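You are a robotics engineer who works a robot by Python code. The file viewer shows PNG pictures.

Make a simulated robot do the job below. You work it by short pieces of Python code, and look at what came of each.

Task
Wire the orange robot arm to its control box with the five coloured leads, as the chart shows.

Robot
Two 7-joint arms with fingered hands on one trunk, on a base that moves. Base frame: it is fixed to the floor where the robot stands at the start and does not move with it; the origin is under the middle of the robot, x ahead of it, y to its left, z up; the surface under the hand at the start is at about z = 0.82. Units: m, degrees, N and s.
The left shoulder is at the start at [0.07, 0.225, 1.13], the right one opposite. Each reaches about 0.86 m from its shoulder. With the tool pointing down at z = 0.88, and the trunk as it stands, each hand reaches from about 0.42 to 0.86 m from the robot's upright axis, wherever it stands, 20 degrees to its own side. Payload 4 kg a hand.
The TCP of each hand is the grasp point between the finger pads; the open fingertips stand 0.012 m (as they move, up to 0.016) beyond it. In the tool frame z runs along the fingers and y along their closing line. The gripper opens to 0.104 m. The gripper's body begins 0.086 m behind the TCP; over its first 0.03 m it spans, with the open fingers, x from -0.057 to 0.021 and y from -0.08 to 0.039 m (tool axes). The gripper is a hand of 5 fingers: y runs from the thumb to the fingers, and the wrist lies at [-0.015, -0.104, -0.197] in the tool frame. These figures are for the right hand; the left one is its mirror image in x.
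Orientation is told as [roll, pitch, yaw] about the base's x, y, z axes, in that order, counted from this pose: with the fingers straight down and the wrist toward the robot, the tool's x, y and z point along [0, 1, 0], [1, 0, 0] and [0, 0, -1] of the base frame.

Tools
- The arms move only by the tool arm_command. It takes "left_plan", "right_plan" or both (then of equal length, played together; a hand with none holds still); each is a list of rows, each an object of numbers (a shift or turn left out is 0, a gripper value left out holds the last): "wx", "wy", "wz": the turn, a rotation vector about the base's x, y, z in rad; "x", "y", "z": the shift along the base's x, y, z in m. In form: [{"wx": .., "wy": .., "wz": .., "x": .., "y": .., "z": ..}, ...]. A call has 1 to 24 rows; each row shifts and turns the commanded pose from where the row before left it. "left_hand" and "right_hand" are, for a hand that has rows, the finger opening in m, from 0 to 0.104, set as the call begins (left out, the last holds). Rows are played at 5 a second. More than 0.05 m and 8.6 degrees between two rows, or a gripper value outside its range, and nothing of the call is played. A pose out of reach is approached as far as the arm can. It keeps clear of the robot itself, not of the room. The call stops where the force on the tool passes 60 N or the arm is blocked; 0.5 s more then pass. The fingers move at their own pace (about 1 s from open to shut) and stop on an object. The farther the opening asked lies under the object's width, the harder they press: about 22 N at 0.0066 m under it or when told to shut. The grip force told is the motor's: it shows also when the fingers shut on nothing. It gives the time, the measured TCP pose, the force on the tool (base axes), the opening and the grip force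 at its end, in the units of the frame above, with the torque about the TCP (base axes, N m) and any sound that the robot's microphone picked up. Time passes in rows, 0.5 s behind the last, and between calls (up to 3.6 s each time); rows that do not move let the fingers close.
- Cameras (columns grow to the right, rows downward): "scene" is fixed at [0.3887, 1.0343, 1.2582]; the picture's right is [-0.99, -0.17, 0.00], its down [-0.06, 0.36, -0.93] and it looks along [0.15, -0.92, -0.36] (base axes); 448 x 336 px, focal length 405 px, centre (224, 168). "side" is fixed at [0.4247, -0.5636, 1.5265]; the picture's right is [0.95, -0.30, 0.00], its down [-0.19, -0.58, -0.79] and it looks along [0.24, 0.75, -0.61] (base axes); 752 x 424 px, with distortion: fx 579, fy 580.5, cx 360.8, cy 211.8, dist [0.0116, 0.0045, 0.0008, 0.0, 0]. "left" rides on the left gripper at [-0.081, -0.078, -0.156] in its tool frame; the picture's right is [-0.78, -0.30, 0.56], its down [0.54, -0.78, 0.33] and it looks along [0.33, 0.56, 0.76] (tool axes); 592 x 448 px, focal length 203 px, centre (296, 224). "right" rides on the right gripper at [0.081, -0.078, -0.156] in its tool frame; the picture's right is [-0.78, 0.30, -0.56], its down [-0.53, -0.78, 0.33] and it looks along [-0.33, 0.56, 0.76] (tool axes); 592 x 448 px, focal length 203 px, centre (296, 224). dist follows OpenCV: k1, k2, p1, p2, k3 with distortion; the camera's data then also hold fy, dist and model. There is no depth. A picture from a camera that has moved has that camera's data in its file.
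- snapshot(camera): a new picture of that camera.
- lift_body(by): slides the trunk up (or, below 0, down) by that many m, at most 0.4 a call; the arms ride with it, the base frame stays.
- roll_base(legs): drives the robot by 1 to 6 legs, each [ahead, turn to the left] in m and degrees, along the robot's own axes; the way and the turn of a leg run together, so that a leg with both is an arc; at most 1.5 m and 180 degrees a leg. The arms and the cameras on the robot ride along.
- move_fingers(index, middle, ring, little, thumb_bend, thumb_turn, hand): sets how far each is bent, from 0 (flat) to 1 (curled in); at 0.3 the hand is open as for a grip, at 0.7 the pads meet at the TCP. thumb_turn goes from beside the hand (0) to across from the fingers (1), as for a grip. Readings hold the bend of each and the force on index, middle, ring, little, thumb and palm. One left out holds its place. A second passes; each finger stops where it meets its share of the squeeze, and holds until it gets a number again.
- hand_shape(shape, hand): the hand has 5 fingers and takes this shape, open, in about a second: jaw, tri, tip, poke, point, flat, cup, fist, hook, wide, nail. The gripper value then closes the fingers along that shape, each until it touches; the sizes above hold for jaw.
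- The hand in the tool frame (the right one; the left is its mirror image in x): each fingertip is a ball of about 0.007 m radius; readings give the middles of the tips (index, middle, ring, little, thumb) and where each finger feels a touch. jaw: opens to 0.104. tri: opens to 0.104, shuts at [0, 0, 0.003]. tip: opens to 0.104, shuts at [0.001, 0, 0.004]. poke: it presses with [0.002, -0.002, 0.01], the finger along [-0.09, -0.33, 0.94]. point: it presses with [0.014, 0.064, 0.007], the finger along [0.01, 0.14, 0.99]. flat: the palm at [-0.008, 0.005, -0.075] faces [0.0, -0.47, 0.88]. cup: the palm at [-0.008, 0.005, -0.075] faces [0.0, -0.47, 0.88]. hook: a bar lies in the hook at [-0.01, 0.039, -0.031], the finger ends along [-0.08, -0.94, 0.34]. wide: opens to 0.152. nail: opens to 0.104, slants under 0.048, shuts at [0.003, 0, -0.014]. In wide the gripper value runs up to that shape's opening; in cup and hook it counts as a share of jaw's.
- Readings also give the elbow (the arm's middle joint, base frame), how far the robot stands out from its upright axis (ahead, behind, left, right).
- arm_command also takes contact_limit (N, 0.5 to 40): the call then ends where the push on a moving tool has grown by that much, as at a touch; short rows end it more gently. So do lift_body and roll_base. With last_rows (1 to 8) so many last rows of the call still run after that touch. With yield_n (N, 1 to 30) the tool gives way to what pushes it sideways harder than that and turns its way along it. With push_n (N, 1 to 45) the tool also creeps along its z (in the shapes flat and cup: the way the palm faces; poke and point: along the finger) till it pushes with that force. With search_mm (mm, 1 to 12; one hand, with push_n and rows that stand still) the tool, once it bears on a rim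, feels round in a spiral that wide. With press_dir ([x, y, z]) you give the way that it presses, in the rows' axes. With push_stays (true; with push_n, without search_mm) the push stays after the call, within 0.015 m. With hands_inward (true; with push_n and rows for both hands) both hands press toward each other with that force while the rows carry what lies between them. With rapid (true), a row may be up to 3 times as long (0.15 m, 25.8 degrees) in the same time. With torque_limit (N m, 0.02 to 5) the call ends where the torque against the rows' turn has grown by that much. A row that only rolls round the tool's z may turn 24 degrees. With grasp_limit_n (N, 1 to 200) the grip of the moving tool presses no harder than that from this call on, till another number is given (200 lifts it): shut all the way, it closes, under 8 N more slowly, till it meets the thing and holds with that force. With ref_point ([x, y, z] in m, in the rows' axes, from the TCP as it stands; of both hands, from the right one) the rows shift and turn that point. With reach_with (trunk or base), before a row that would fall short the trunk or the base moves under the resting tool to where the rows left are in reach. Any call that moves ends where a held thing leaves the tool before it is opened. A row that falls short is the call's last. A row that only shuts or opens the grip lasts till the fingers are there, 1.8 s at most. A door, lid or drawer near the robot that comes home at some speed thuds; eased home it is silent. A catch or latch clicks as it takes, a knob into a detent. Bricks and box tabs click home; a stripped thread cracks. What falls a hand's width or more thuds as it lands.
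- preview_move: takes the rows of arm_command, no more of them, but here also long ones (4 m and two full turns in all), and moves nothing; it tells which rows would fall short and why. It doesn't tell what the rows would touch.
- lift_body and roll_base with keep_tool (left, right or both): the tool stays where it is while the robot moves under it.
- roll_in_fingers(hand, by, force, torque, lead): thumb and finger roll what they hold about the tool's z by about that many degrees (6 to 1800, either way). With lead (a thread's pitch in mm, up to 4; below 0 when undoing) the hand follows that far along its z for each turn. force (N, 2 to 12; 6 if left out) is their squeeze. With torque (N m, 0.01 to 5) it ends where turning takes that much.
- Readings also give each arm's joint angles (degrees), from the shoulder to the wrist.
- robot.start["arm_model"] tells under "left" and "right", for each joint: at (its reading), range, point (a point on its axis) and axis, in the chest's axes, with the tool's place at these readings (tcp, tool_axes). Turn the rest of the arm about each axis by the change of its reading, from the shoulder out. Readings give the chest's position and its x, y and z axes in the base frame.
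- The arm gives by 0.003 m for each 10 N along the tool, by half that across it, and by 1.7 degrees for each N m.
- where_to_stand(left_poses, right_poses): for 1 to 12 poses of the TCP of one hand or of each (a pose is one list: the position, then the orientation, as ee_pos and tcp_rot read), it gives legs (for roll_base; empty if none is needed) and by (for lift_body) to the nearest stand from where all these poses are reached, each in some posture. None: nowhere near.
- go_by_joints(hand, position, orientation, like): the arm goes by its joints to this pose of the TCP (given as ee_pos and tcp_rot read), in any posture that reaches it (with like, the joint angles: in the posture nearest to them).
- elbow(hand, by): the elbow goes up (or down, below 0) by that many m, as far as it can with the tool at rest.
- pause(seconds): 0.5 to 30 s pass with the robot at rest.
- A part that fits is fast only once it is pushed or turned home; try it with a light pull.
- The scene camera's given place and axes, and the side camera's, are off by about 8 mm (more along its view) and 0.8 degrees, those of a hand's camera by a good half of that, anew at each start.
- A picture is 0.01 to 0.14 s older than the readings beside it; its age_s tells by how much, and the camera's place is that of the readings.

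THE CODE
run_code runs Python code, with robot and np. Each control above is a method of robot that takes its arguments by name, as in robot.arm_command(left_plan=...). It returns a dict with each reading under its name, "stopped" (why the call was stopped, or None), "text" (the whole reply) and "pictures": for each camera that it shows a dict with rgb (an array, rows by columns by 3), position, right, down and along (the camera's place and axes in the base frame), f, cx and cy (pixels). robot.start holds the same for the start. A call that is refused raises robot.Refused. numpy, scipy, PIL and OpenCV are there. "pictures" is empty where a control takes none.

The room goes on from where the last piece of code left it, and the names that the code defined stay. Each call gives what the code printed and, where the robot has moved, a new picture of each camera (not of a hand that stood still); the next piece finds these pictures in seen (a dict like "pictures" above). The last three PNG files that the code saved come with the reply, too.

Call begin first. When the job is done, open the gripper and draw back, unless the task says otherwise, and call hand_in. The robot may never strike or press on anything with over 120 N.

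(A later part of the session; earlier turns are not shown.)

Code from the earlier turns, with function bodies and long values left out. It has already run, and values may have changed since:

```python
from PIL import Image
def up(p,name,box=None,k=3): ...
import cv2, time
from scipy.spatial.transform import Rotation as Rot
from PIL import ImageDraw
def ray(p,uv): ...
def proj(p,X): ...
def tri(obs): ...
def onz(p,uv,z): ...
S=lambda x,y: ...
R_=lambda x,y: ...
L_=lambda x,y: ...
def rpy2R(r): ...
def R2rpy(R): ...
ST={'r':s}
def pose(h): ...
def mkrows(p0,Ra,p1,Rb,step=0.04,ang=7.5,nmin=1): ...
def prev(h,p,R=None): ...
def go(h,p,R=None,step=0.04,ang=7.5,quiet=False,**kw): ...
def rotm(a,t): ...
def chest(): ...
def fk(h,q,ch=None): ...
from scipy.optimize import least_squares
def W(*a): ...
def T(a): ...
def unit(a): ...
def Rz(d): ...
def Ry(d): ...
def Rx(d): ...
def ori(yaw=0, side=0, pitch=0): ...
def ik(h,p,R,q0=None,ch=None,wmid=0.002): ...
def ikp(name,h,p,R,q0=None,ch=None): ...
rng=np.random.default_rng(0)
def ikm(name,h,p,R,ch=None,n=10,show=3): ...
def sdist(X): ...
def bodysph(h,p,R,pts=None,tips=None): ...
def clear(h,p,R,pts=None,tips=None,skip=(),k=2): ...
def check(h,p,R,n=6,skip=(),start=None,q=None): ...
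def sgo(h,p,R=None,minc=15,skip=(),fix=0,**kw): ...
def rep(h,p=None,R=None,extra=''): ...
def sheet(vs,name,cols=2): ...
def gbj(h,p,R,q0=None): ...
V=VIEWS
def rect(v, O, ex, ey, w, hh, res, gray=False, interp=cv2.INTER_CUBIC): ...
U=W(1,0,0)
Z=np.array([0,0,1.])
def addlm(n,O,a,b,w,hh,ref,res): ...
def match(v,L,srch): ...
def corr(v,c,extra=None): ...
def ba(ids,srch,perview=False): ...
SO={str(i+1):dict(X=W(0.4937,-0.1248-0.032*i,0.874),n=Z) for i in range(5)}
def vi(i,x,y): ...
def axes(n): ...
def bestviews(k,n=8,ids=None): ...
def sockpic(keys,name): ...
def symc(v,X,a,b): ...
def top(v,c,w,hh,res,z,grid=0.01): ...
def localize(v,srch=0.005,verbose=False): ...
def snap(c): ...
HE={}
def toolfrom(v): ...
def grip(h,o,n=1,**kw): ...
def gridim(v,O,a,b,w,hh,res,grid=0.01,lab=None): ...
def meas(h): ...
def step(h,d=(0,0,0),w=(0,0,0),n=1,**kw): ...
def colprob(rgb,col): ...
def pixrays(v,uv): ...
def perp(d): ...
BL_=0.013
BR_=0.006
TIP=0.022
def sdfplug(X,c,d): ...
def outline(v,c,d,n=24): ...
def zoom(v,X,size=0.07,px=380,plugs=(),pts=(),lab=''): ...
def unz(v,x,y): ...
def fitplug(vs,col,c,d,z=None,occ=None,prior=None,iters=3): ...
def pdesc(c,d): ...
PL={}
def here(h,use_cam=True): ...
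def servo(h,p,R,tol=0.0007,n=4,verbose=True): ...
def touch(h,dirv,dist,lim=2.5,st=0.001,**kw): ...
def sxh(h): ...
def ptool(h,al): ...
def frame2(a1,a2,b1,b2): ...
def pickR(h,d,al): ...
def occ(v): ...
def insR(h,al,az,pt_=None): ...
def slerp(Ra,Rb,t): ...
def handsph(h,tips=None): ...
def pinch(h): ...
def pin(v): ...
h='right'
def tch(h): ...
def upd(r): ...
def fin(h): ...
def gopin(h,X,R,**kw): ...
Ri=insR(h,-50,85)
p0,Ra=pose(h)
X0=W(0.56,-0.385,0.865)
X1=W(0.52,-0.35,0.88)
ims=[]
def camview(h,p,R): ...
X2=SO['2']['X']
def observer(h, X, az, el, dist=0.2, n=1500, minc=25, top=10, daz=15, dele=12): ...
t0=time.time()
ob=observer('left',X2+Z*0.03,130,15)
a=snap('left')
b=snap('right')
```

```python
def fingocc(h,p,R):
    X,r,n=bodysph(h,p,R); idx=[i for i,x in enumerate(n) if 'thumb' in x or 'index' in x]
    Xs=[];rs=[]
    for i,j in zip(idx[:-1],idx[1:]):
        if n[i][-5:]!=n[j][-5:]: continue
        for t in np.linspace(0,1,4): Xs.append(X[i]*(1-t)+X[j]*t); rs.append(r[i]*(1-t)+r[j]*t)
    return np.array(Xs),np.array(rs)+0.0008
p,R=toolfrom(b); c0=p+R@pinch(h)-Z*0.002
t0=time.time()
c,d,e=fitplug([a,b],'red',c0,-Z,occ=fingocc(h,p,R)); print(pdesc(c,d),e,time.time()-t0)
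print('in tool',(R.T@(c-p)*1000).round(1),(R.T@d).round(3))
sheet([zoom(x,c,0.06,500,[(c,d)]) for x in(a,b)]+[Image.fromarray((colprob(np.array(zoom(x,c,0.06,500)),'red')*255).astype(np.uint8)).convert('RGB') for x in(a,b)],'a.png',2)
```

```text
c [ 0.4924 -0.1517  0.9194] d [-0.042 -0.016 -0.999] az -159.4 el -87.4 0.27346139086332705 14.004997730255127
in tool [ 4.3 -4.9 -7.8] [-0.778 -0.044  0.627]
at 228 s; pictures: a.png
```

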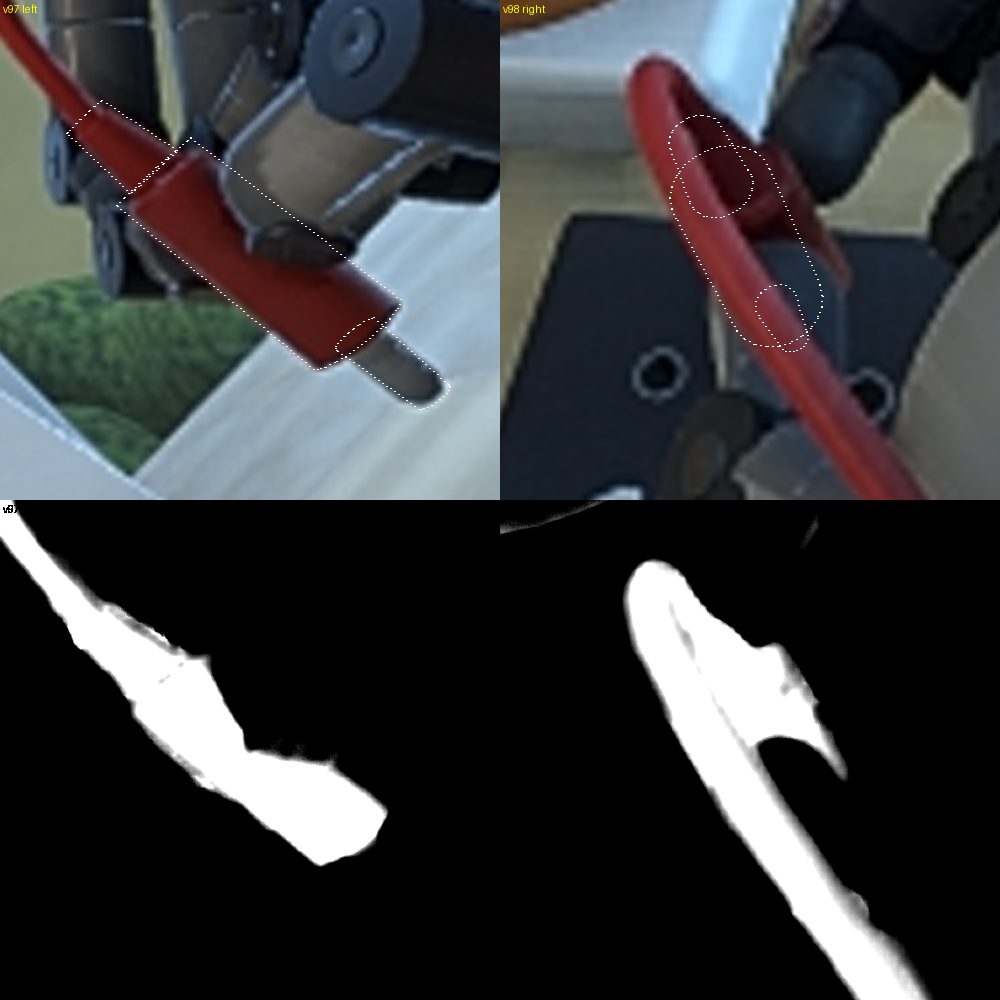

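```python
from scipy.ndimage import map_coordinates
def contour(v,c,d):
    # returns list of (local coords (a,e1,e2), local outward dir, kind) in a view-dependent frame
    w=v['position']-c; wa=w@d; wp=w-wa*d; L=np.linalg.norm(wp); e1=wp/L; e2=np.cross(d,e1); out=[]
    def side(a,r,kind):
        for sg in(1,-1):
            cs=r/L; nn=e1*cs+sg*e2*np.sqrt(1-cs*cs); out.append((a,nn*r,nn,kind))
    for a in np.linspace(-0.012,0.012,17): side(a,BR_,'body')
    for a in np.linspace(-0.0215,-0.015,4): side(a,RELR(a),'rel')
    for a in np.linspace(0.015,0.019,4): side(a,PINR,'pin')
    for end in(1,-1):
        facing=(wa-end*BL_)*end>0
        for t in np.radians(np.linspace(-75,75,13)):
            nn=(-1 if facing else 1)*e1*np.cos(t)+e2*np.sin(t)
            if abs(np.sin(t))*BR_<(0.0036 if end==1 else 0.0048): continue
            out.append((end*BL_,nn*BR_,('rim',end,np.cross(d,nn)),'rim'))
    wn=unit(w); f1=unit(d-wn*(d@wn)); f2=np.cross(wn,f1)
    for t in np.radians([-50,-25,0,25,50]):
        nn=f1*np.cos(t)+f2*np.sin(t); out.append((TIP-PINR+PINR*(nn@d),(nn-d*(nn@d))*PINR,nn,'tip'))
    return out
PINR=0.0024
def RELR(a): return 0.0038+(a+0.013)*0.1
def edgeobs(v,col,c,d,rad,occ):
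    im=v['rgb'].astype(np.float32); ob=[]; H,Wd=im.shape[:2]; ts=np.arange(-rad-2.5,rad+2.51,0.25)
    for a,off,nn,kind in contour(v,c,d):
        X=c+d*a+off; uv=proj(v,X)
        if not(6<uv[0]<Wd-6 and 6<uv[1]<H-6): continue
        if occ is not None:
            D=unit(X-v['position']); q=occ[0]-v['position']; to=q@D; dd=np.sqrt(np.maximum((q*q).sum(1)-to**2,0))-occ[1]
            if ((dd<0.0003)&(to<np.linalg.norm(X-v['position']))).any(): continue
        tg=nn[2] if kind=='rim' else (d if kind!='tip' else np.cross(nn,unit(v['position']-X)))
        t2=proj(v,X+tg*0.0005)-uv
        if np.linalg.norm(t2)<1e-3: continue
        t2=t2/np.linalg.norm(t2); n2=np.array([t2[1],-t2[0]])
        ref=uv-proj(v,c+d*(a if kind in('body','rel','pin') else a-np.sign(a)*0.005))
        if n2@ref<0: n2=-n2
        pr=0
        for o_ in(-0.6,0,0.6):
            g=uv+ts[:,None]*n2+o_*t2-0.5
            pr=pr+np.stack([map_coordinates(im[...,k],[g[:,1],g[:,0]],order=1) for k in range(3)],-1)/3
        gr=pr[4:]-pr[:-4]; tm=ts[2:-2]; mag=np.sqrt((gr**2).sum(1))+np.abs(gr@[.3,.59,.11])*1.5; cp=colprob(pr,col)
        best=None
        for i in range(1,len(tm)-1):
            if abs(tm[i])>rad or mag[i]<mag[i-1] or mag[i]<mag[i+1] or mag[i]<14: continue
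            ci=cp[max(i+2-6,0)]; co=cp[min(i+2+9,len(cp)-1)]
            if kind in('body','rim','rel') and not(ci>0.35 and co<ci*0.8): continue
            sc=mag[i]*np.exp(-(tm[i]/rad)**2*0.7)
            if best is None or sc>best[0]: best=(sc,tm[i]+0.25*0.5*(mag[i-1]-mag[i+1])/(mag[i-1]-2*mag[i]+mag[i+1]-1e-9))
        if best: ob.append((a,off,uv+n2*best[1],n2,dict(body=1,rim=1,rel=0.4,pin=0.8,tip=0.8)[kind]))
    return ob
def edgefit(vs,col,c,d,occ=None,rads=(4,3,2,1.5,1.2),prior=None):
    c=np.array(c,float); d=unit(d)
    for rad in rads:
        obs=[edgeobs(v,col,c,d,rad,occ) for v in vs]; a_,b_=perp(d)
        arr=[(v,)+tuple(np.array([o[k] for o in ob]) for k in range(5)) for v,ob in zip(vs,obs) if len(ob)>0]
        def un(x): return c+x[:3],unit(d+a_*x[3]*50+b_*x[4]*50)
        def res(x):
            cc,dd=un(x); o=[]
            for j,(v,a,off,uv,n2,wt) in enumerate(arr):
                o.append((((proj(v,cc+a[:,None]*dd+off)-uv)*n2).sum(1)+x[5+j]*1000)*wt)
            o.append(x[:5]/0.004*0.3); o.append(x[5:]*1000)
            if prior is not None: o.append(prior(cc,dd))
            return np.concatenate(o)
        r=least_squares(res,np.zeros(5+len(arr)),x_scale=0.001,loss='cauchy',f_scale=max(0.3,rad*0.25)); c,d=un(r.x)
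    J=r.jac; cov=np.linalg.inv(J.T@J)*0.35**2; G=np.c_[np.eye(3),a_*50*TIP,b_*50*TIP]; ct=G@cov[:5,:5]@G.T
    for v,ob in zip(vs,obs): v['eo']=[o[2] for o in ob]
    info='n %s med %.2f tipsd %.2fmm angsd %.1f bias %s'%([len(o) for o in obs],np.median(np.abs(r.fun)),np.sqrt(np.linalg.eigvalsh(ct).max())*1000,np.degrees(np.sqrt(np.linalg.eigvalsh(cov[3:5,3:5]).max())*50),(r.x[5:]*1000).round(2))
    return c,d,info
def zoome(v,c,d,size=0.06,px=420,pts=(),X=None):
    im=zoom(v,c if X is None else X,size,px,[(c,d)],pts); uv,k,_=v['zm']; dr=ImageDraw.Draw(im)
    for q in v.get('eo',[]): q=(q-uv)*k+px/2-0.5; dr.ellipse([q[0]-1,q[1]-1,q[0]+1,q[1]+1],fill=(0,255,0))
    return im
a1=a
ob=observer('left',X2+Z*0.03,180,12,daz=10)
sgo('left',*ob); a2=snap('left'); print(a2['nlm'])
p,R=toolfrom(b); oc=fingocc(h,p,R)
c,d,info=edgefit([a1,a2],'red',c+W(0.003,-0.003,0),d,oc,rads=(6,4,3,2,1.5,1.2)); print(pdesc(c,d),info)
print('in tool',(R.T@(c-p)*1000).round(1),(R.T@d).round(3))
sheet([zoome(x,c,d) for x in(a1,a2,b)],'a.png',3)
```

```text
obs [-12.  22. -55.] [ 0.5036 -0.0552  0.9367] [421. 213.] az el d 181 14 0.16 ([(43, 'arm', 'tip_index'), (45, 'col', 'tip_index'), np.float64(0.17)], 21, np.float64(0.0), array([ 20.,  -2., -64., 110., -68., -78.,  48.]))
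left T [ 0.5045 -0.0526  0.9345] err [ 0.9  2.6 -2.2] 0.3deg F [ 0.  -0.8  0.1] open 0.0235 grip 0.0 q [ 33   3 -74 110 -59 -91  54] [(43, 'arm', 'tip_index'), (45, 'col', 'tip_index'), np.float64(0.17)]
8
c [ 0.4955 -0.1539  0.9185] d [ 0.001 -0.047 -0.999] az -88.6 el -87.3 n [44, 43] med 0.14 tipsd 0.30mm angsd 0.7 bias [ 0.16 -0.2 ]
in tool [ 2.4 -1.6 -8.7] [-0.796  0.002  0.606]
at 232 s; pictures: scene, left, side, a.png
```

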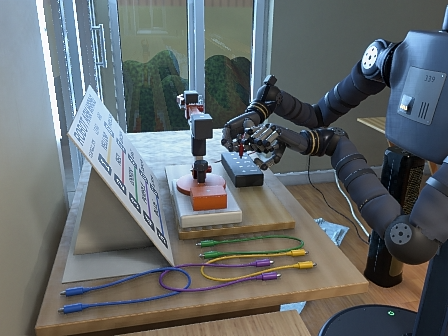

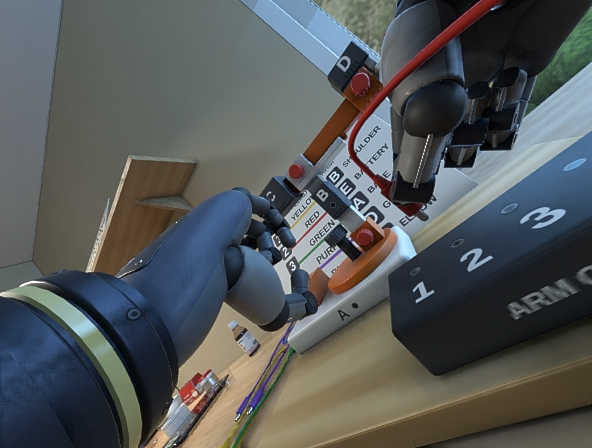

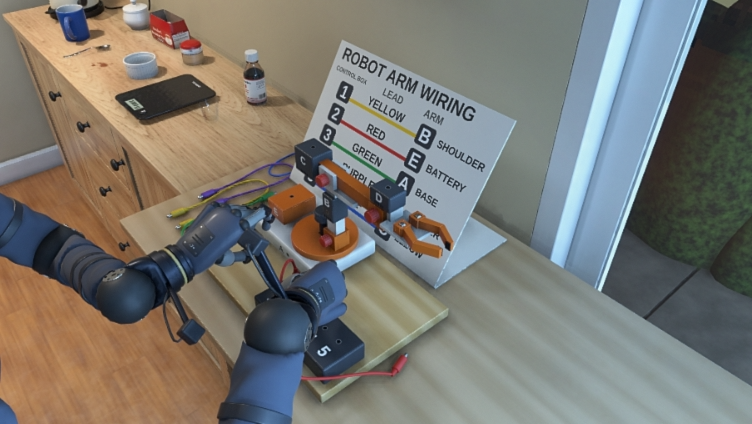

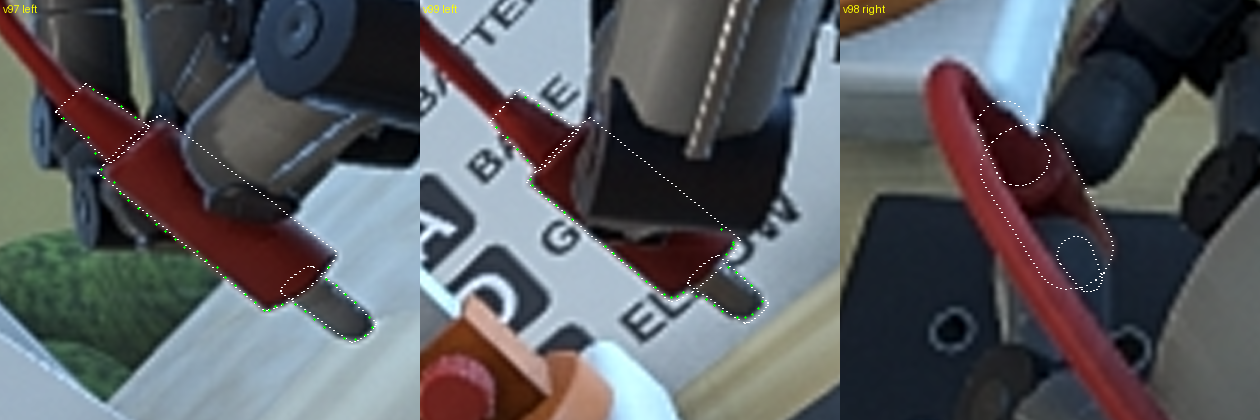

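```python
def drawsph(v,X,r,k=2,box=None):
    im=Image.fromarray(v['rgb']).resize((v['rgb'].shape[1]*k,v['rgb'].shape[0]*k),Image.BICUBIC); dr=ImageDraw.Draw(im)
    for x,rr in zip(X,r):
        w=unit(x-v['position']); e1,e2=perp(w); t=np.linspace(0,2*np.pi,24)
        if (x-v['position'])@v['along']<0.03: continue
        uv=proj(v,x+rr*(np.cos(t)[:,None]*e1+np.sin(t)[:,None]*e2))*k-0.5; dr.line([tuple(q) for q in uv],fill=(0,255,0))
    return im.crop([x*k for x in box]) if box else im
X,r_,n=bodysph(h,p,R); idx=[i for i,x in enumerate(n) if x.startswith('c_')]
print([(n[i],T(X[i]).round(3).tolist()) for i in idx])
sheet([drawsph(a1,X[idx],r_[idx],4,(390,120,560,320)),drawsph(a2,X[idx],r_[idx],4,(380,40,550,240))],'a.png',2)
```

```text
[('c_mid', [0.521, -0.218, 0.956]), ('c_mid', [0.523, -0.2, 0.94]), ('c_mid', [0.524, -0.182, 0.925]), ('c_mid', [0.51, -0.18, 0.924]), ('c_mid', [0.497, -0.178, 0.923]), ('c_ring', [0.518, -0.233, 0.942]), ('c_ring', [0.519, -0.215, 0.927]), ('c_ring', [0.519, -0.197, 0.913]), ('c_ring', [0.507, -0.195, 0.914]), ('c_ring', [0.494, -0.194, 0.915]), ('c_little', [0.511, -0.249, 0.931]), ('c_little', [0.511, -0.231, 0.918]), ('c_little', [0.512, -0.214, 0.904]), ('c_little', [0.501, -0.211, 0.906]), ('c_little', [0.49, -0.208, 0.909])]
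at 232 s; pictures: a.png
```

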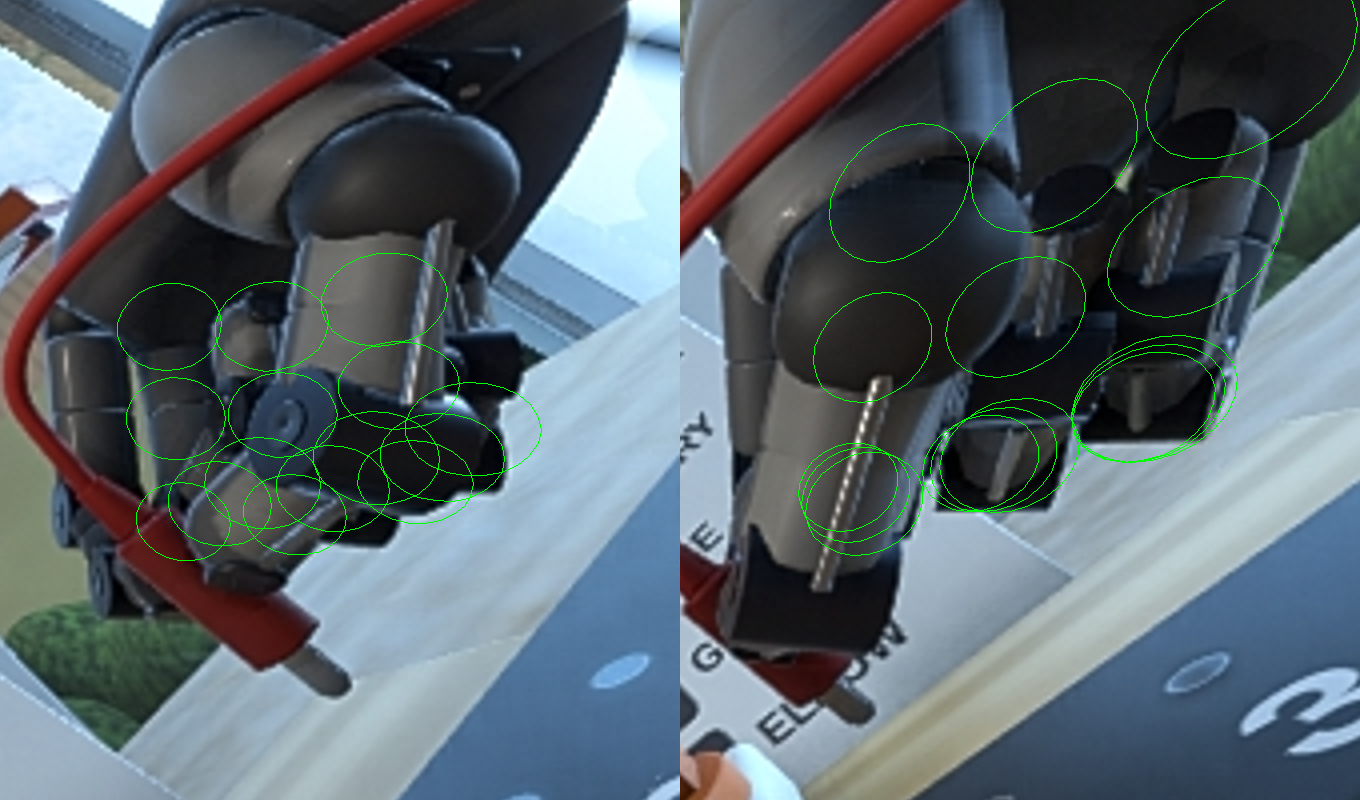

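```python
HOLD={}
HOLD[h]=(R.T@(c-p),R.T@d)
def target(h,k,az,gap,tilt=0):
    ct,dt=HOLD[h]; Rr=insR(h,0,az,dt)
    if tilt: Rr=Rot.from_rotvec(Rr[:,1]*np.radians(tilt)).as_matrix()@Rr
    return SO[k]['X']+SO[k]['n']*gap-Rr@(ct+dt*TIP),Rr
for az in(110,120,130,140):
    pp,RR=target(h,'2',az,-0.009); q,e,mg,pts=ik(h,pp,RR); print(az,clear(h,pp,RR,pts,skip=('tip',),k=4),round(mg),e.round(1))
```

```text
110 [(-7, 'cbox', 'c_little'), (23, 'board', 'c_little'), (42, 'table', 'c_little'), (44, 'base', 'index')] 40 0.0
120 [(-7, 'cbox', 'c_little'), (23, 'board', 'c_little'), (42, 'base', 'index'), (42, 'table', 'c_little')] 47 0.0
130 [(-1, 'cbox', 'c_little'), (20, 'grip', 'wrist'), (23, 'board', 'c_little'), (36, 'turn', 'index')] 42 0.0
140 [(-11, 'grip', 'wrist'), (1, 'cbox', 'c_ring'), (23, 'board', 'c_little'), (30, 'Dbox', 'flange')] 35 0.0
at 232 s; pictures: none, as the robot has not moved
```

```python
def track(h,col,obs,verbose=True,extra=(),rads=(3,2,1.5,1.2),wy=1.0):
    # re-fit held plug from the observer's picture, tied to the last in-hand pose
    own=snap(h); p,R=toolfrom(own); a=snap(obs); ct,dt=HOLD[h]; c0=p+R@ct; d0=R@dt
    pr=lambda cc,dd:np.r_[(cc-c0)/0.0008*0.35,(dd-d0)/0.04*0.35]*wy
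    c,d,info=edgefit([a]+list(extra),col,c0,d0,fingocc(h,p,R),rads=rads,prior=pr)
    if verbose: print('shift in hand mm',(R.T@(c-c0)*1000).round(1),'deg %.1f'%np.degrees(np.arccos(min(1,d@d0))),info,'lm',own['nlm'],a['nlm'])
    return c,d,p,R,a,own
def tiperr(k,c,d):
    e=T(c+d*TIP-SO[k]['X'])*1000; ang=np.degrees(np.arccos(-d@SO[k]['n'])); print('tip rel socket',k,e.round(1),'tilt %.1f'%ang,T(d).round(3)); return e
pp,RR=target(h,'2',130,0.018); sgo(h,pp,RR,ang=4,minc=10); fin(h)
pp,RR=target(h,'2',130,0.005); servo(h,pp,RR)
c,d,p,R,a,own=track(h,'red','left'); tiperr('2',c,d)
sheet([zoome(a,c,d,0.08,500,[X2]),zoome(own,c,d,0.08,500,[X2])],'a.png',2)
```

```text
right T [ 0.4893 -0.1531  0.9065] err [-2.5 -1.6 -0.2] 0.2deg F [-0.3  0.9 -1.4] open 0.0048 grip 9.1 q [ 35  41 -24  91 104 -80   3] [(18, 'grip', 'wrist'), (20, 'cbox', 'c_little'), np.float64(1.0)]
t 234.4 right open 0.0048 grip 9.1 ff [7.5, 0.1, 0.0, 0.0, 7.3, 0.0] tips [[4.0, 7.9, -12.4], [2.0, -13.9, -14.7]] F [-0.3  0.9 -1.4] touch [[1.0, 3.7, -9.7], None, None, None, [1.0, -7.9, -10.1]]
servo right left over mm [ 0.3  0.2 -0.3] deg 0.1 lm 8
shift in hand mm [-0.1  0.1  0.3] deg 1.7 n [55] med 0.15 tipsd 0.92mm angsd 2.0 bias [-0.14] lm 8 10
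tip rel socket 2 [-1.  -0.1  5. ] tilt 1.7 [-0.029 -0.006 -1.   ]
at 235 s; pictures: scene, right, side, a.png
```

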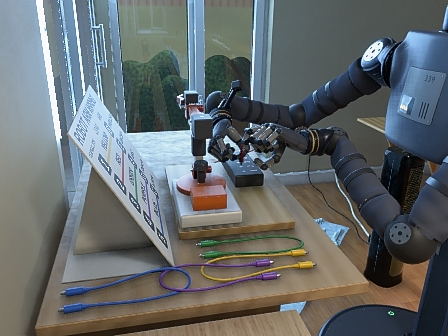

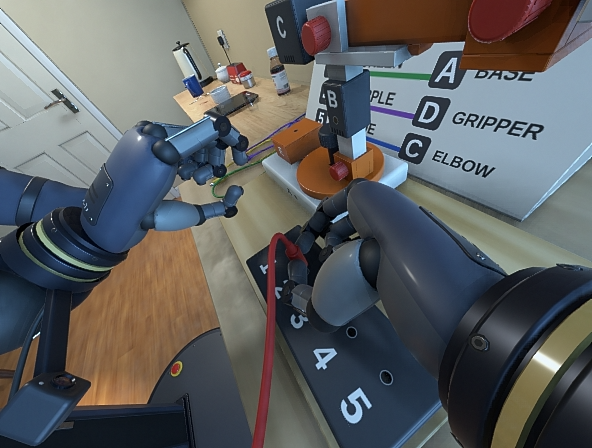

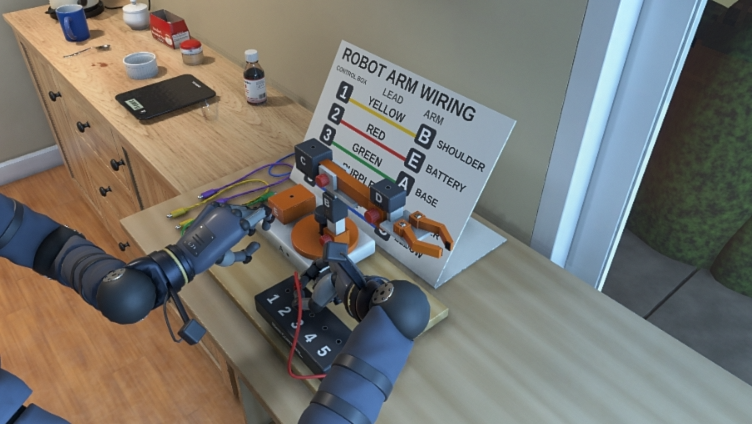

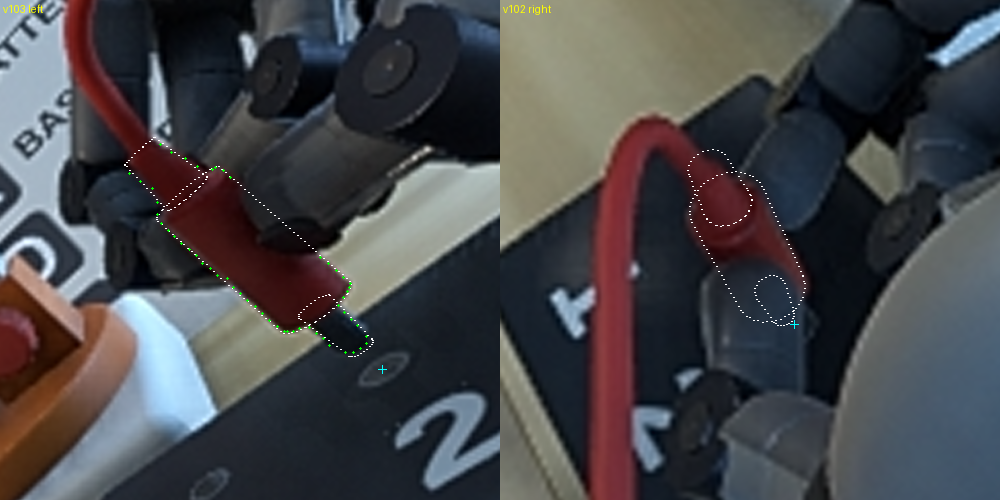

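```python
def sound(r):
    for l in r['text'].split('\n'):
        if 'sound' in l or 'click' in l or 'thud' in l or 'hear' in l: print('SOUND',l)
r=step(h,W(0.0004,0,-0.009),n=12,contact_limit=4); fin(h); sound(r)
c,d,p,R,a,own=track(h,'red','left'); tiperr('2',c,d)
sheet([zoome(a,c,d,0.08,500,[X2]),zoome(own,c,d,0.08,500,[X2])],'a.png',2)
```

```text
t 238.0 right open 0.0047 grip 16.7 ff [11.9, 0.0, 0.0, 0.0, 10.9, 0.0] tips [[4.0, 7.9, -12.4], [3.2, -13.2, -14.4]] F [0.8 1.  2.6] touch [[0.9, 3.5, -9.8], None, None, None, [1.3, -7.5, -9.3]]
shift in hand mm [-0.2  0.3  0.1] deg 9.7 n [51] med 0.17 tipsd 0.88mm angsd 1.6 bias [-0.05] lm 7 9
tip rel socket 2 [ 3.8 -0.3 -2. ] tilt 9.8 [ 0.17  -0.01  -0.985]
at 238 s; pictures: scene, right, side, a.png
```

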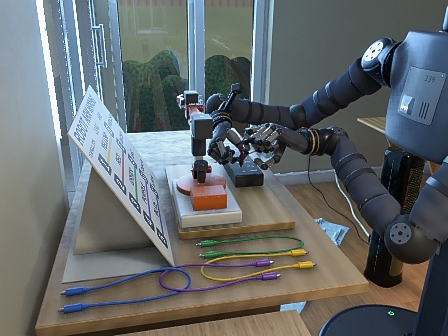

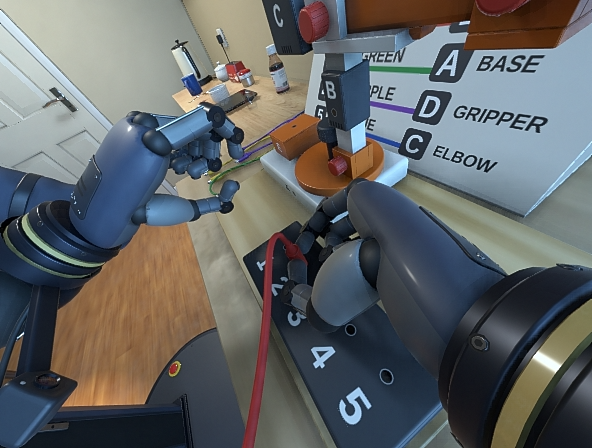

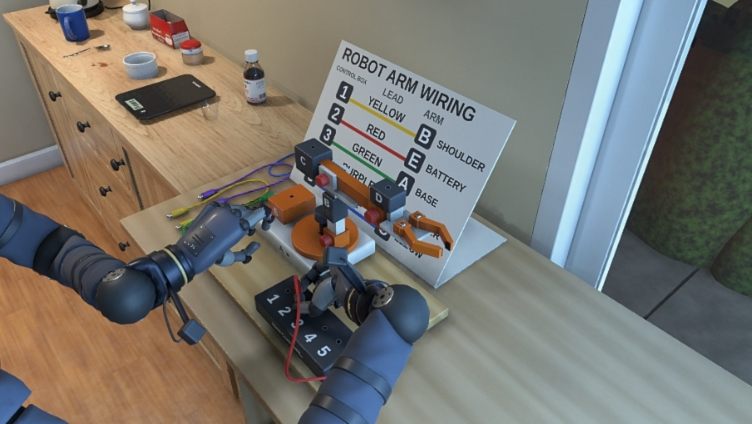

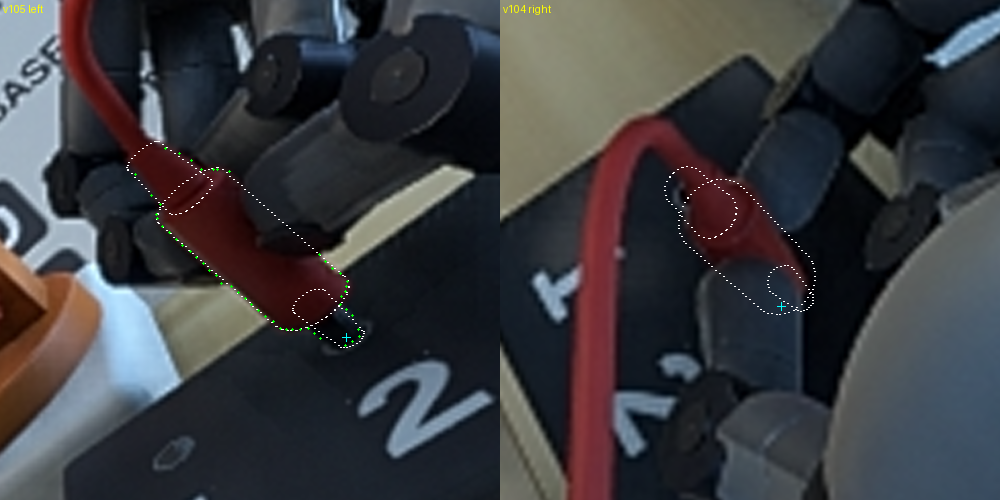

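```python
def depth(k,col,obs,own_h=None,show=True):
    # 1-D fit: plug on the socket's axis, find gap between the body's front and the socket face
    a=snap(obs) if isinstance(obs,str) else obs
    S_=SO[k]; d=-S_['n']; oc=fingocc(own_h,*pose(own_h)) if own_h else None; best=[]
    for g in np.arange(-0.001,0.012,0.001):
        c=S_['X']+S_['n']*(g+BL_); ob=[o for o in edgeobs(a,col,c,d,1.0,oc) if o[0]<=BL_+1e-6 and abs(abs(o[0])-BL_)<1e-6]
        best.append((len(ob),g))
    return a,best
for i in range(3):
    r=step(h,W(0,0,-0.003),n=5,contact_limit=8); fin(h); sound(r)
    p,R=here(h); ct,dt=HOLD[h]; tiperr('2',p+R@ct,R@dt)
    if r['stopped'] or T(r['right_wrist_force'])[2]>12: break
a=snap('left'); cs=X2+Z*BL_
sheet([zoom(a,cs,0.07,500),zoom(a,cs,0.07,500,[(cs,-Z)])],'a.png',2)
```

```text
t 239.2 right open 0.0038 grip 19.8 ff [18.1, 0.1, 0.0, 0.1, 18.4, 0.1] tips [[4.0, 7.9, -12.4], [3.2, -13.2, -14.4]] F [ 0.5 -0.4  3.7] touch [[2.4, 2.9, -8.5], None, None, None, [0.3, -8.8, -8.7]]
tip rel socket 2 [-0.2 -0.6 -3.8] tilt 0.2 [ 0.002  0.002 -1.   ]
t 240.5 right open 0.0038 grip 20.4 ff [18.7, 0.1, 0.0, 0.0, 18.8, 0.0] tips [[4.4, 7.8, -13.1], [3.2, -13.2, -14.4]] F [-0.3  0.1  7. ] touch [[2.2, 3.4, -8.5], None, None, None, [1.1, -8.6, -8.9]]
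tip rel socket 2 [-0.1 -0.6 -4.8] tilt 0.2 [ 0.004  0.002 -1.   ]
t 241.9 right open 0.0043 grip 20.0 ff [18.8, 0.0, 0.0, 0.0, 19.4, 0.0] tips [[3.7, 7.8, -13.1], [4.3, -12.5, -15.2]] F [ 0.2  0.2 11.7] touch [[3.4, 2.5, -8.8], None, None, None, [1.9, -7.2, -9.0]]
tip rel socket 2 [ 0.2 -0.6 -6.5] tilt 0.4 [ 0.005  0.005 -1.   ]
at 242 s; pictures: scene, right, side, a.png
```

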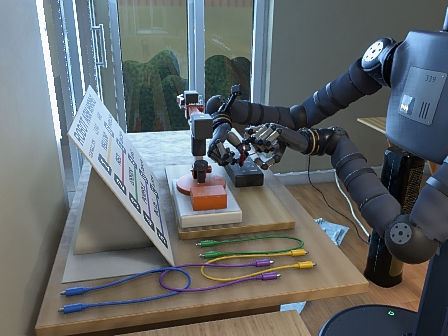

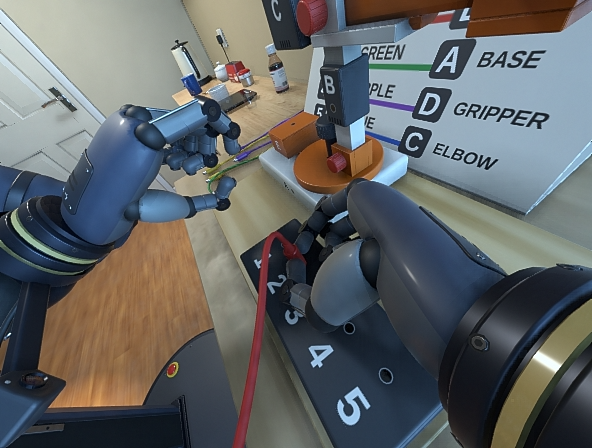

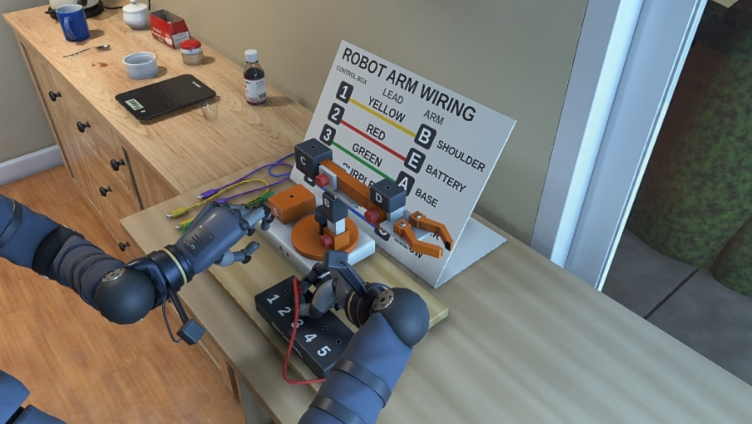

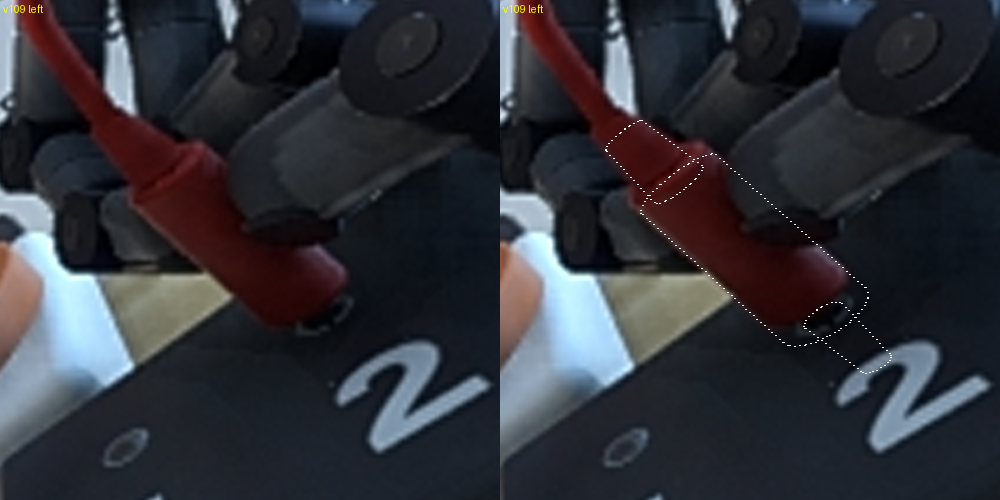

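```python
ims=[]
for i in range(4):
    r=step(h,W(0,0,-0.002),n=3); fin(h); sound(r)
    p,R=here(h); ct,dt=HOLD[h]; tiperr('2',p+R@ct,R@dt)
    a=snap('left'); ims.append(zoom(a,cs,0.06,330,[(cs,-Z)]))
    if r['stopped'] or T(r['right_wrist_force'])[2]>22: break
sheet(ims,'a.png',4)
```

```text
t 242.9 right open 0.0043 grip 20.2 ff [18.4, 0.1, 0.0, 0.1, 19.3, 0.0] tips [[3.7, 7.8, -13.1], [4.3, -12.5, -15.2]] F [-0.9 -0.7  8. ] touch [[3.3, 3.6, -9.2], None, None, None, [2.0, -7.8, -8.7]]
SOUND heard: snap
tip rel socket 2 [  0.5  -0.6 -10. ] tilt 0.3 [ 0.005  0.003 -1.   ]
t 243.5 right open 0.0043 grip 19.6 ff [19.6, 0.0, 0.0, 0.1, 19.2, 0.0] tips [[3.7, 7.8, -13.1], [4.3, -12.5, -15.2]] F [ 0.2 -0.1 10.6] touch [[3.1, 3.6, -8.9], None, None, None, [1.7, -7.8, -9.4]]
tip rel socket 2 [  0.5  -0.6 -10.5] tilt 0.3 [ 0.004  0.004 -1.   ]
t 244.4 right open 0.0046 grip 19.7 ff [20.7, 0.0, 0.1, 0.0, 20.1, 0.0] tips [[3.9, 7.7, -13.7], [4.3, -12.5, -15.2]] F [ 1.  -0.2 13.4] touch [[3.0, 4.3, -8.7], None, None, None, [1.1, -7.7, -9.2]]
tip rel socket 2 [  0.7  -0.7 -10.8] tilt 0.4 [ 0.005  0.005 -1.   ]
t 245.3 right open 0.0046 grip 19.9 ff [22.3, 0.0, 0.0, 0.1, 20.9, 0.0] tips [[5.7, 8.4, -13.0], [4.3, -12.5, -15.2]] F [ 1.7 -0.3 17.7] touch [[4.4, 4.5, -8.3], None, None, None, [1.9, -8.6, -7.3]]
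tip rel socket 2 [  1.   -1.  -11.5] tilt 0.5 [ 0.006  0.006 -1.   ]
at 245 s; pictures: scene, right, side, a.png
```

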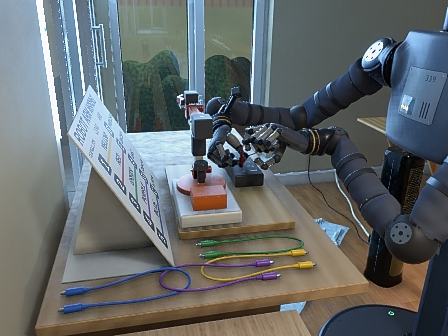

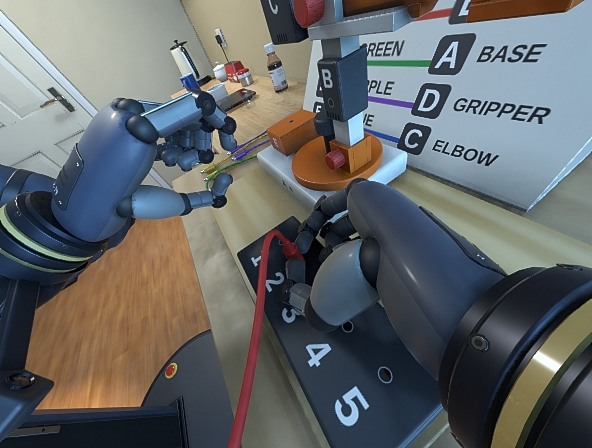

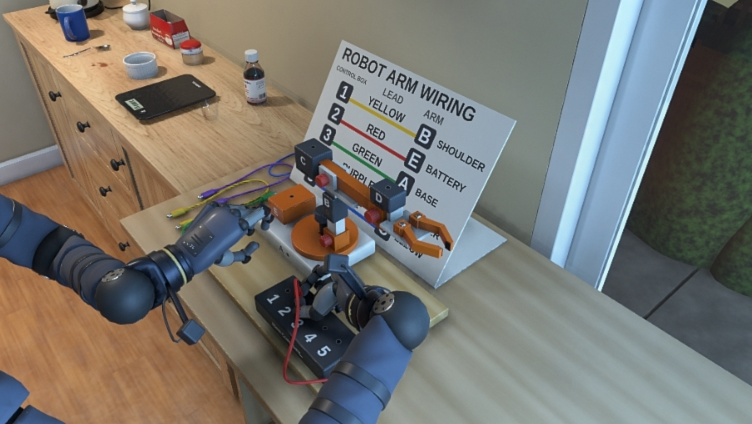

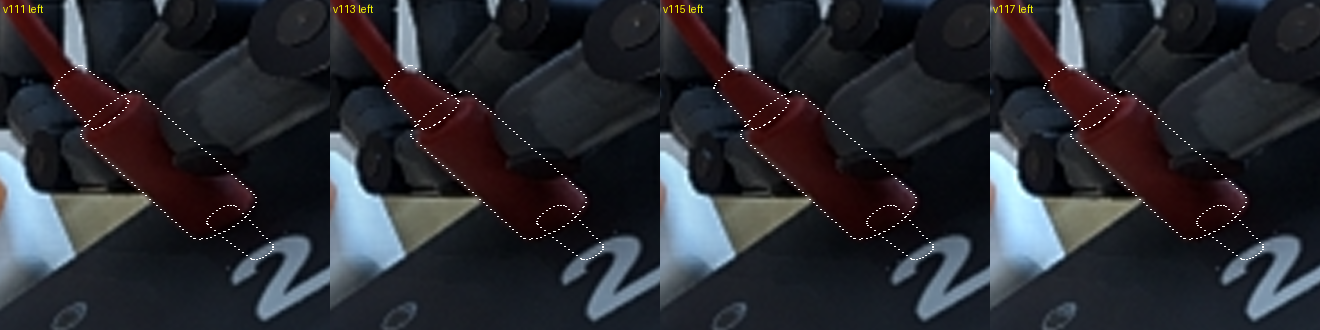

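```python
def unload(h,n):
    for i in range(4):
        F=np.array(upd(robot.pause(seconds=0.5))[h+'_wrist_force'])
        if F@n<2.5: break
        step(h,n*min(0.004,(F@n)*0.0003),n=2)
    fin(h)
def azv(a,el=0): return W(np.cos(np.radians(a))*np.cos(np.radians(el)),np.sin(np.radians(a))*np.cos(np.radians(el)),np.sin(np.radians(el)))
unload(h,Z)
grip(h,0.03,2); fin(h)
p,R=pose(h)
sgo(h,p+azv(300)*0.018+Z*0.006,R,minc=-3,skip=('tip',),step=0.008)
p,R=pose(h)
sgo(h,p+azv(275)*0.04+Z*0.02,Rz(-15)@R,minc=-3,step=0.01)
a=snap('left'); sheet([zoom(a,cs,0.07,500,[(cs,-Z)])],'a.png',1)
```

```text
t 249.4 right open 0.0037 grip 19.5 ff [17.2, 0.0, 0.0, 0.1, 18.2, 0.0] tips [[4.4, 7.7, -13.2], [4.3, -12.5, -15.2]] F [ 0.9 -1.7  2.2] touch [[2.0, 4.2, -7.8], None, None, None, [1.0, -7.5, -8.1]]
t 251.1 right open 0.0293 grip 0.1 ff [0.0, 0.0, 5.4, 0.0, 0.1, 0.0] tips [[2.3, 21.7, -13.3], [1.5, -22.9, -14.6]] F [ 1.3 -2.7  5.2] touch [None, None, [-31.7, 2.3, -31.6], None, None]
right T [ 0.5012 -0.1663  0.8832] err [-0.5  1.1 -0.8] 0.4deg F [-0.4  0.7  0.1] open 0.0295 grip 0.0 q [ 35  40 -24  86 104 -81  -2] [(-1, 'cbox', 'c_ring'), (20, 'grip', 'wrist'), np.float64(0.17)]
right T [ 0.5042 -0.2071  0.9044] err [-0.5 -1.   1.2] 0.1deg F [ 0.  -0.2  0.2] open 0.0295 grip 0.0 q [ 26  49 -18  95 104 -70   8] [(8, 'cbox', 'c_ring'), (25, 'grip', 'flange'), np.float64(0.17)]
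at 254 s; pictures: scene, right, side, a.png
```

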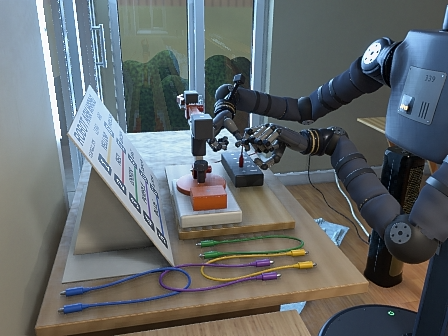

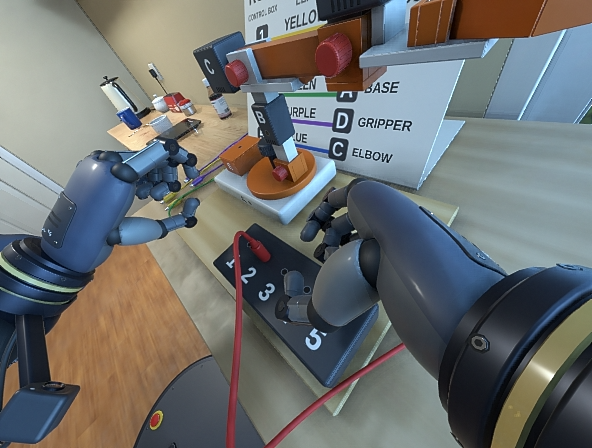

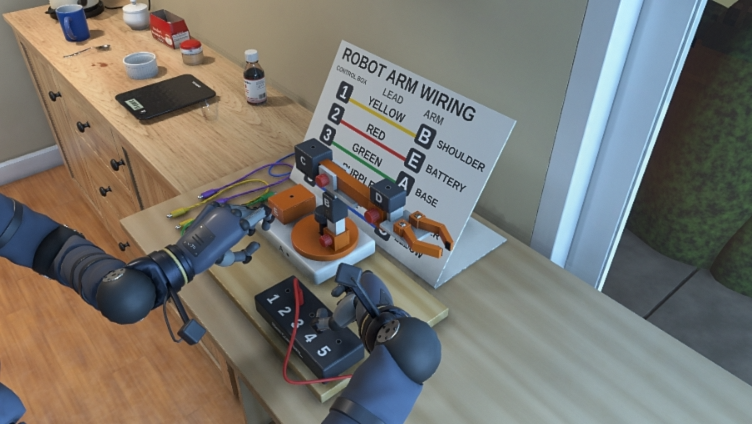

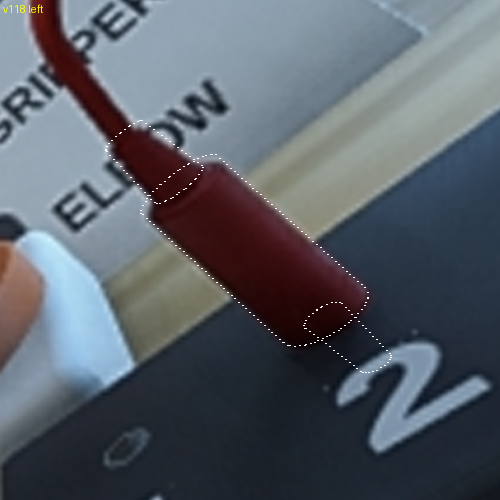

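```python
p,R=pose('right')
sgo('right',W(0.49,-0.33,0.97),ori(10,40,0),minc=5)
sgo('right',W(0.46,-0.42,1.05),ori(20,25,0))
sgo('left',W(0.49,0.06,1.0),ori(-25,-10,-30))
sgo('left',W(0.58,0.24,0.96),ori(-20,-10,0))
a=snap('left'); print(a['nlm'])
for n,cc,dd,col in(('G1',(0.634,0.12),1,'green'),('G2',(0.634,0.16),1,'green'),('Y1',(0.467,0.186),-1,'yellow'),('Y2',(0.469,0.226),-1,'yellow'),('P1',(0.543,0.205),-1,'purple'),('P2',(0.545,0.245),-1,'purple')):
    zp=lambda c_,d_:np.r_[(c_[2]-0.826)/0.0003,d_[2]/0.02]
    c,d,info=edgefit([a,V[19],V[20],V[11]],col,W(*cc,0.826),U*dd,prior=zp,rads=(3,2,1.2)); PL[n]=(c,d); print(n,pdesc(c,d),info)
sheet([top(a,(0.56,0.15),0.3,0.4,0.0005,0.824,0.02),top(V[12],(0.6,0.0),0.3,0.3,0.0005,0.868,0.02)],'a.png',2)
```

```text
right T [ 0.4882 -0.3297  0.9671] err [-1.8  0.3 -2.9] 0.4deg F [0.9 0.4 1.1] open 0.0295 grip 0.0 q [ 14  69  -1 104 104 -65  15] [(30, 'cbox', 'c_little'), (34, 'Dbox', 'index'), np.float64(0.17)]
right T [ 0.4614 -0.4184  1.0536] err [1.4 1.6 3.6] 0.3deg F [-0.2 -0.5  0.3] open 0.0295 grip 0.1 q [ 32  77  -4  93 109 -86   0] [(47, 'grip', 'index'), (118, 'Dbox', 'index'), np.float64(0.17)]
left T [0.4898 0.0596 1.002 ] err [-0.2 -0.4  2. ] 0.3deg F [-0.5  0.1 -0.5] open 0.0235 grip 0.0 q [ 38  37 -34 136  33 -71  40] [(65, 'arm', 'index'), (65, 'col', 'index'), np.float64(0.17)]
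left T [0.5794 0.239  0.9598] err [-0.6 -1.  -0.2] 0.1deg F [-0.4  0.3  0.2] open 0.0235 grip 0.1 q [ 52  47 -31 101  67 -83  17] [(105, 'Cbox', 'index'), (114, 'col', 'index'), np.float64(0.17)]
16
G1 c [0.6317 0.1202 0.8252] d [ 1.    -0.002  0.001] az -0.1 el 0.0 n [60, 65, 65, 66] med 0.13 tipsd 0.31mm angsd 0.4 bias [ 0.02  0.28 -0.2  -0.21]
G2 c [0.6311 0.1605 0.8256] d [ 1.    -0.015  0.   ] az -0.8 el 0.0 n [63, 66, 63, 67] med 0.18 tipsd 0.38mm angsd 0.4 bias [-0.04  0.18  0.04 -0.06]
Y1 c [0.4675 0.1872 0.826 ] d [-1.     0.02   0.001] az 178.9 el 0.1 n [40, 38, 39, 5] med 0.21 tipsd 0.20mm angsd 0.4 bias [ 0.07 -0.    0.06 -0.4 ]
Y2 c [0.4693 0.2264 0.826 ] d [-0.999  0.045  0.   ] az 177.4 el 0.0 n [61, 47, 47, 0] med 0.11 tipsd 0.18mm angsd 0.4 bias [-0.01  0.03 -0.12]
P1 c [0.5433 0.2054 0.8249] d [-0.999 -0.004  0.047] az -179.8 el 2.7 n [66, 64, 25, 56] med 0.14 tipsd 0.46mm angsd 1.3 bias [-0.25 -0.29 -0.06 -0.07]
P2 c [0.544  0.2455 0.8251] d [-0.997 -0.01   0.074] az -179.4 el 4.2 n [66, 63, 62, 62] med 0.12 tipsd 0.50mm angsd 1.1 bias [-0.14 -0.12 -0.14 -0.03]
at 260 s; pictures: scene, right, left, side, a.png
```

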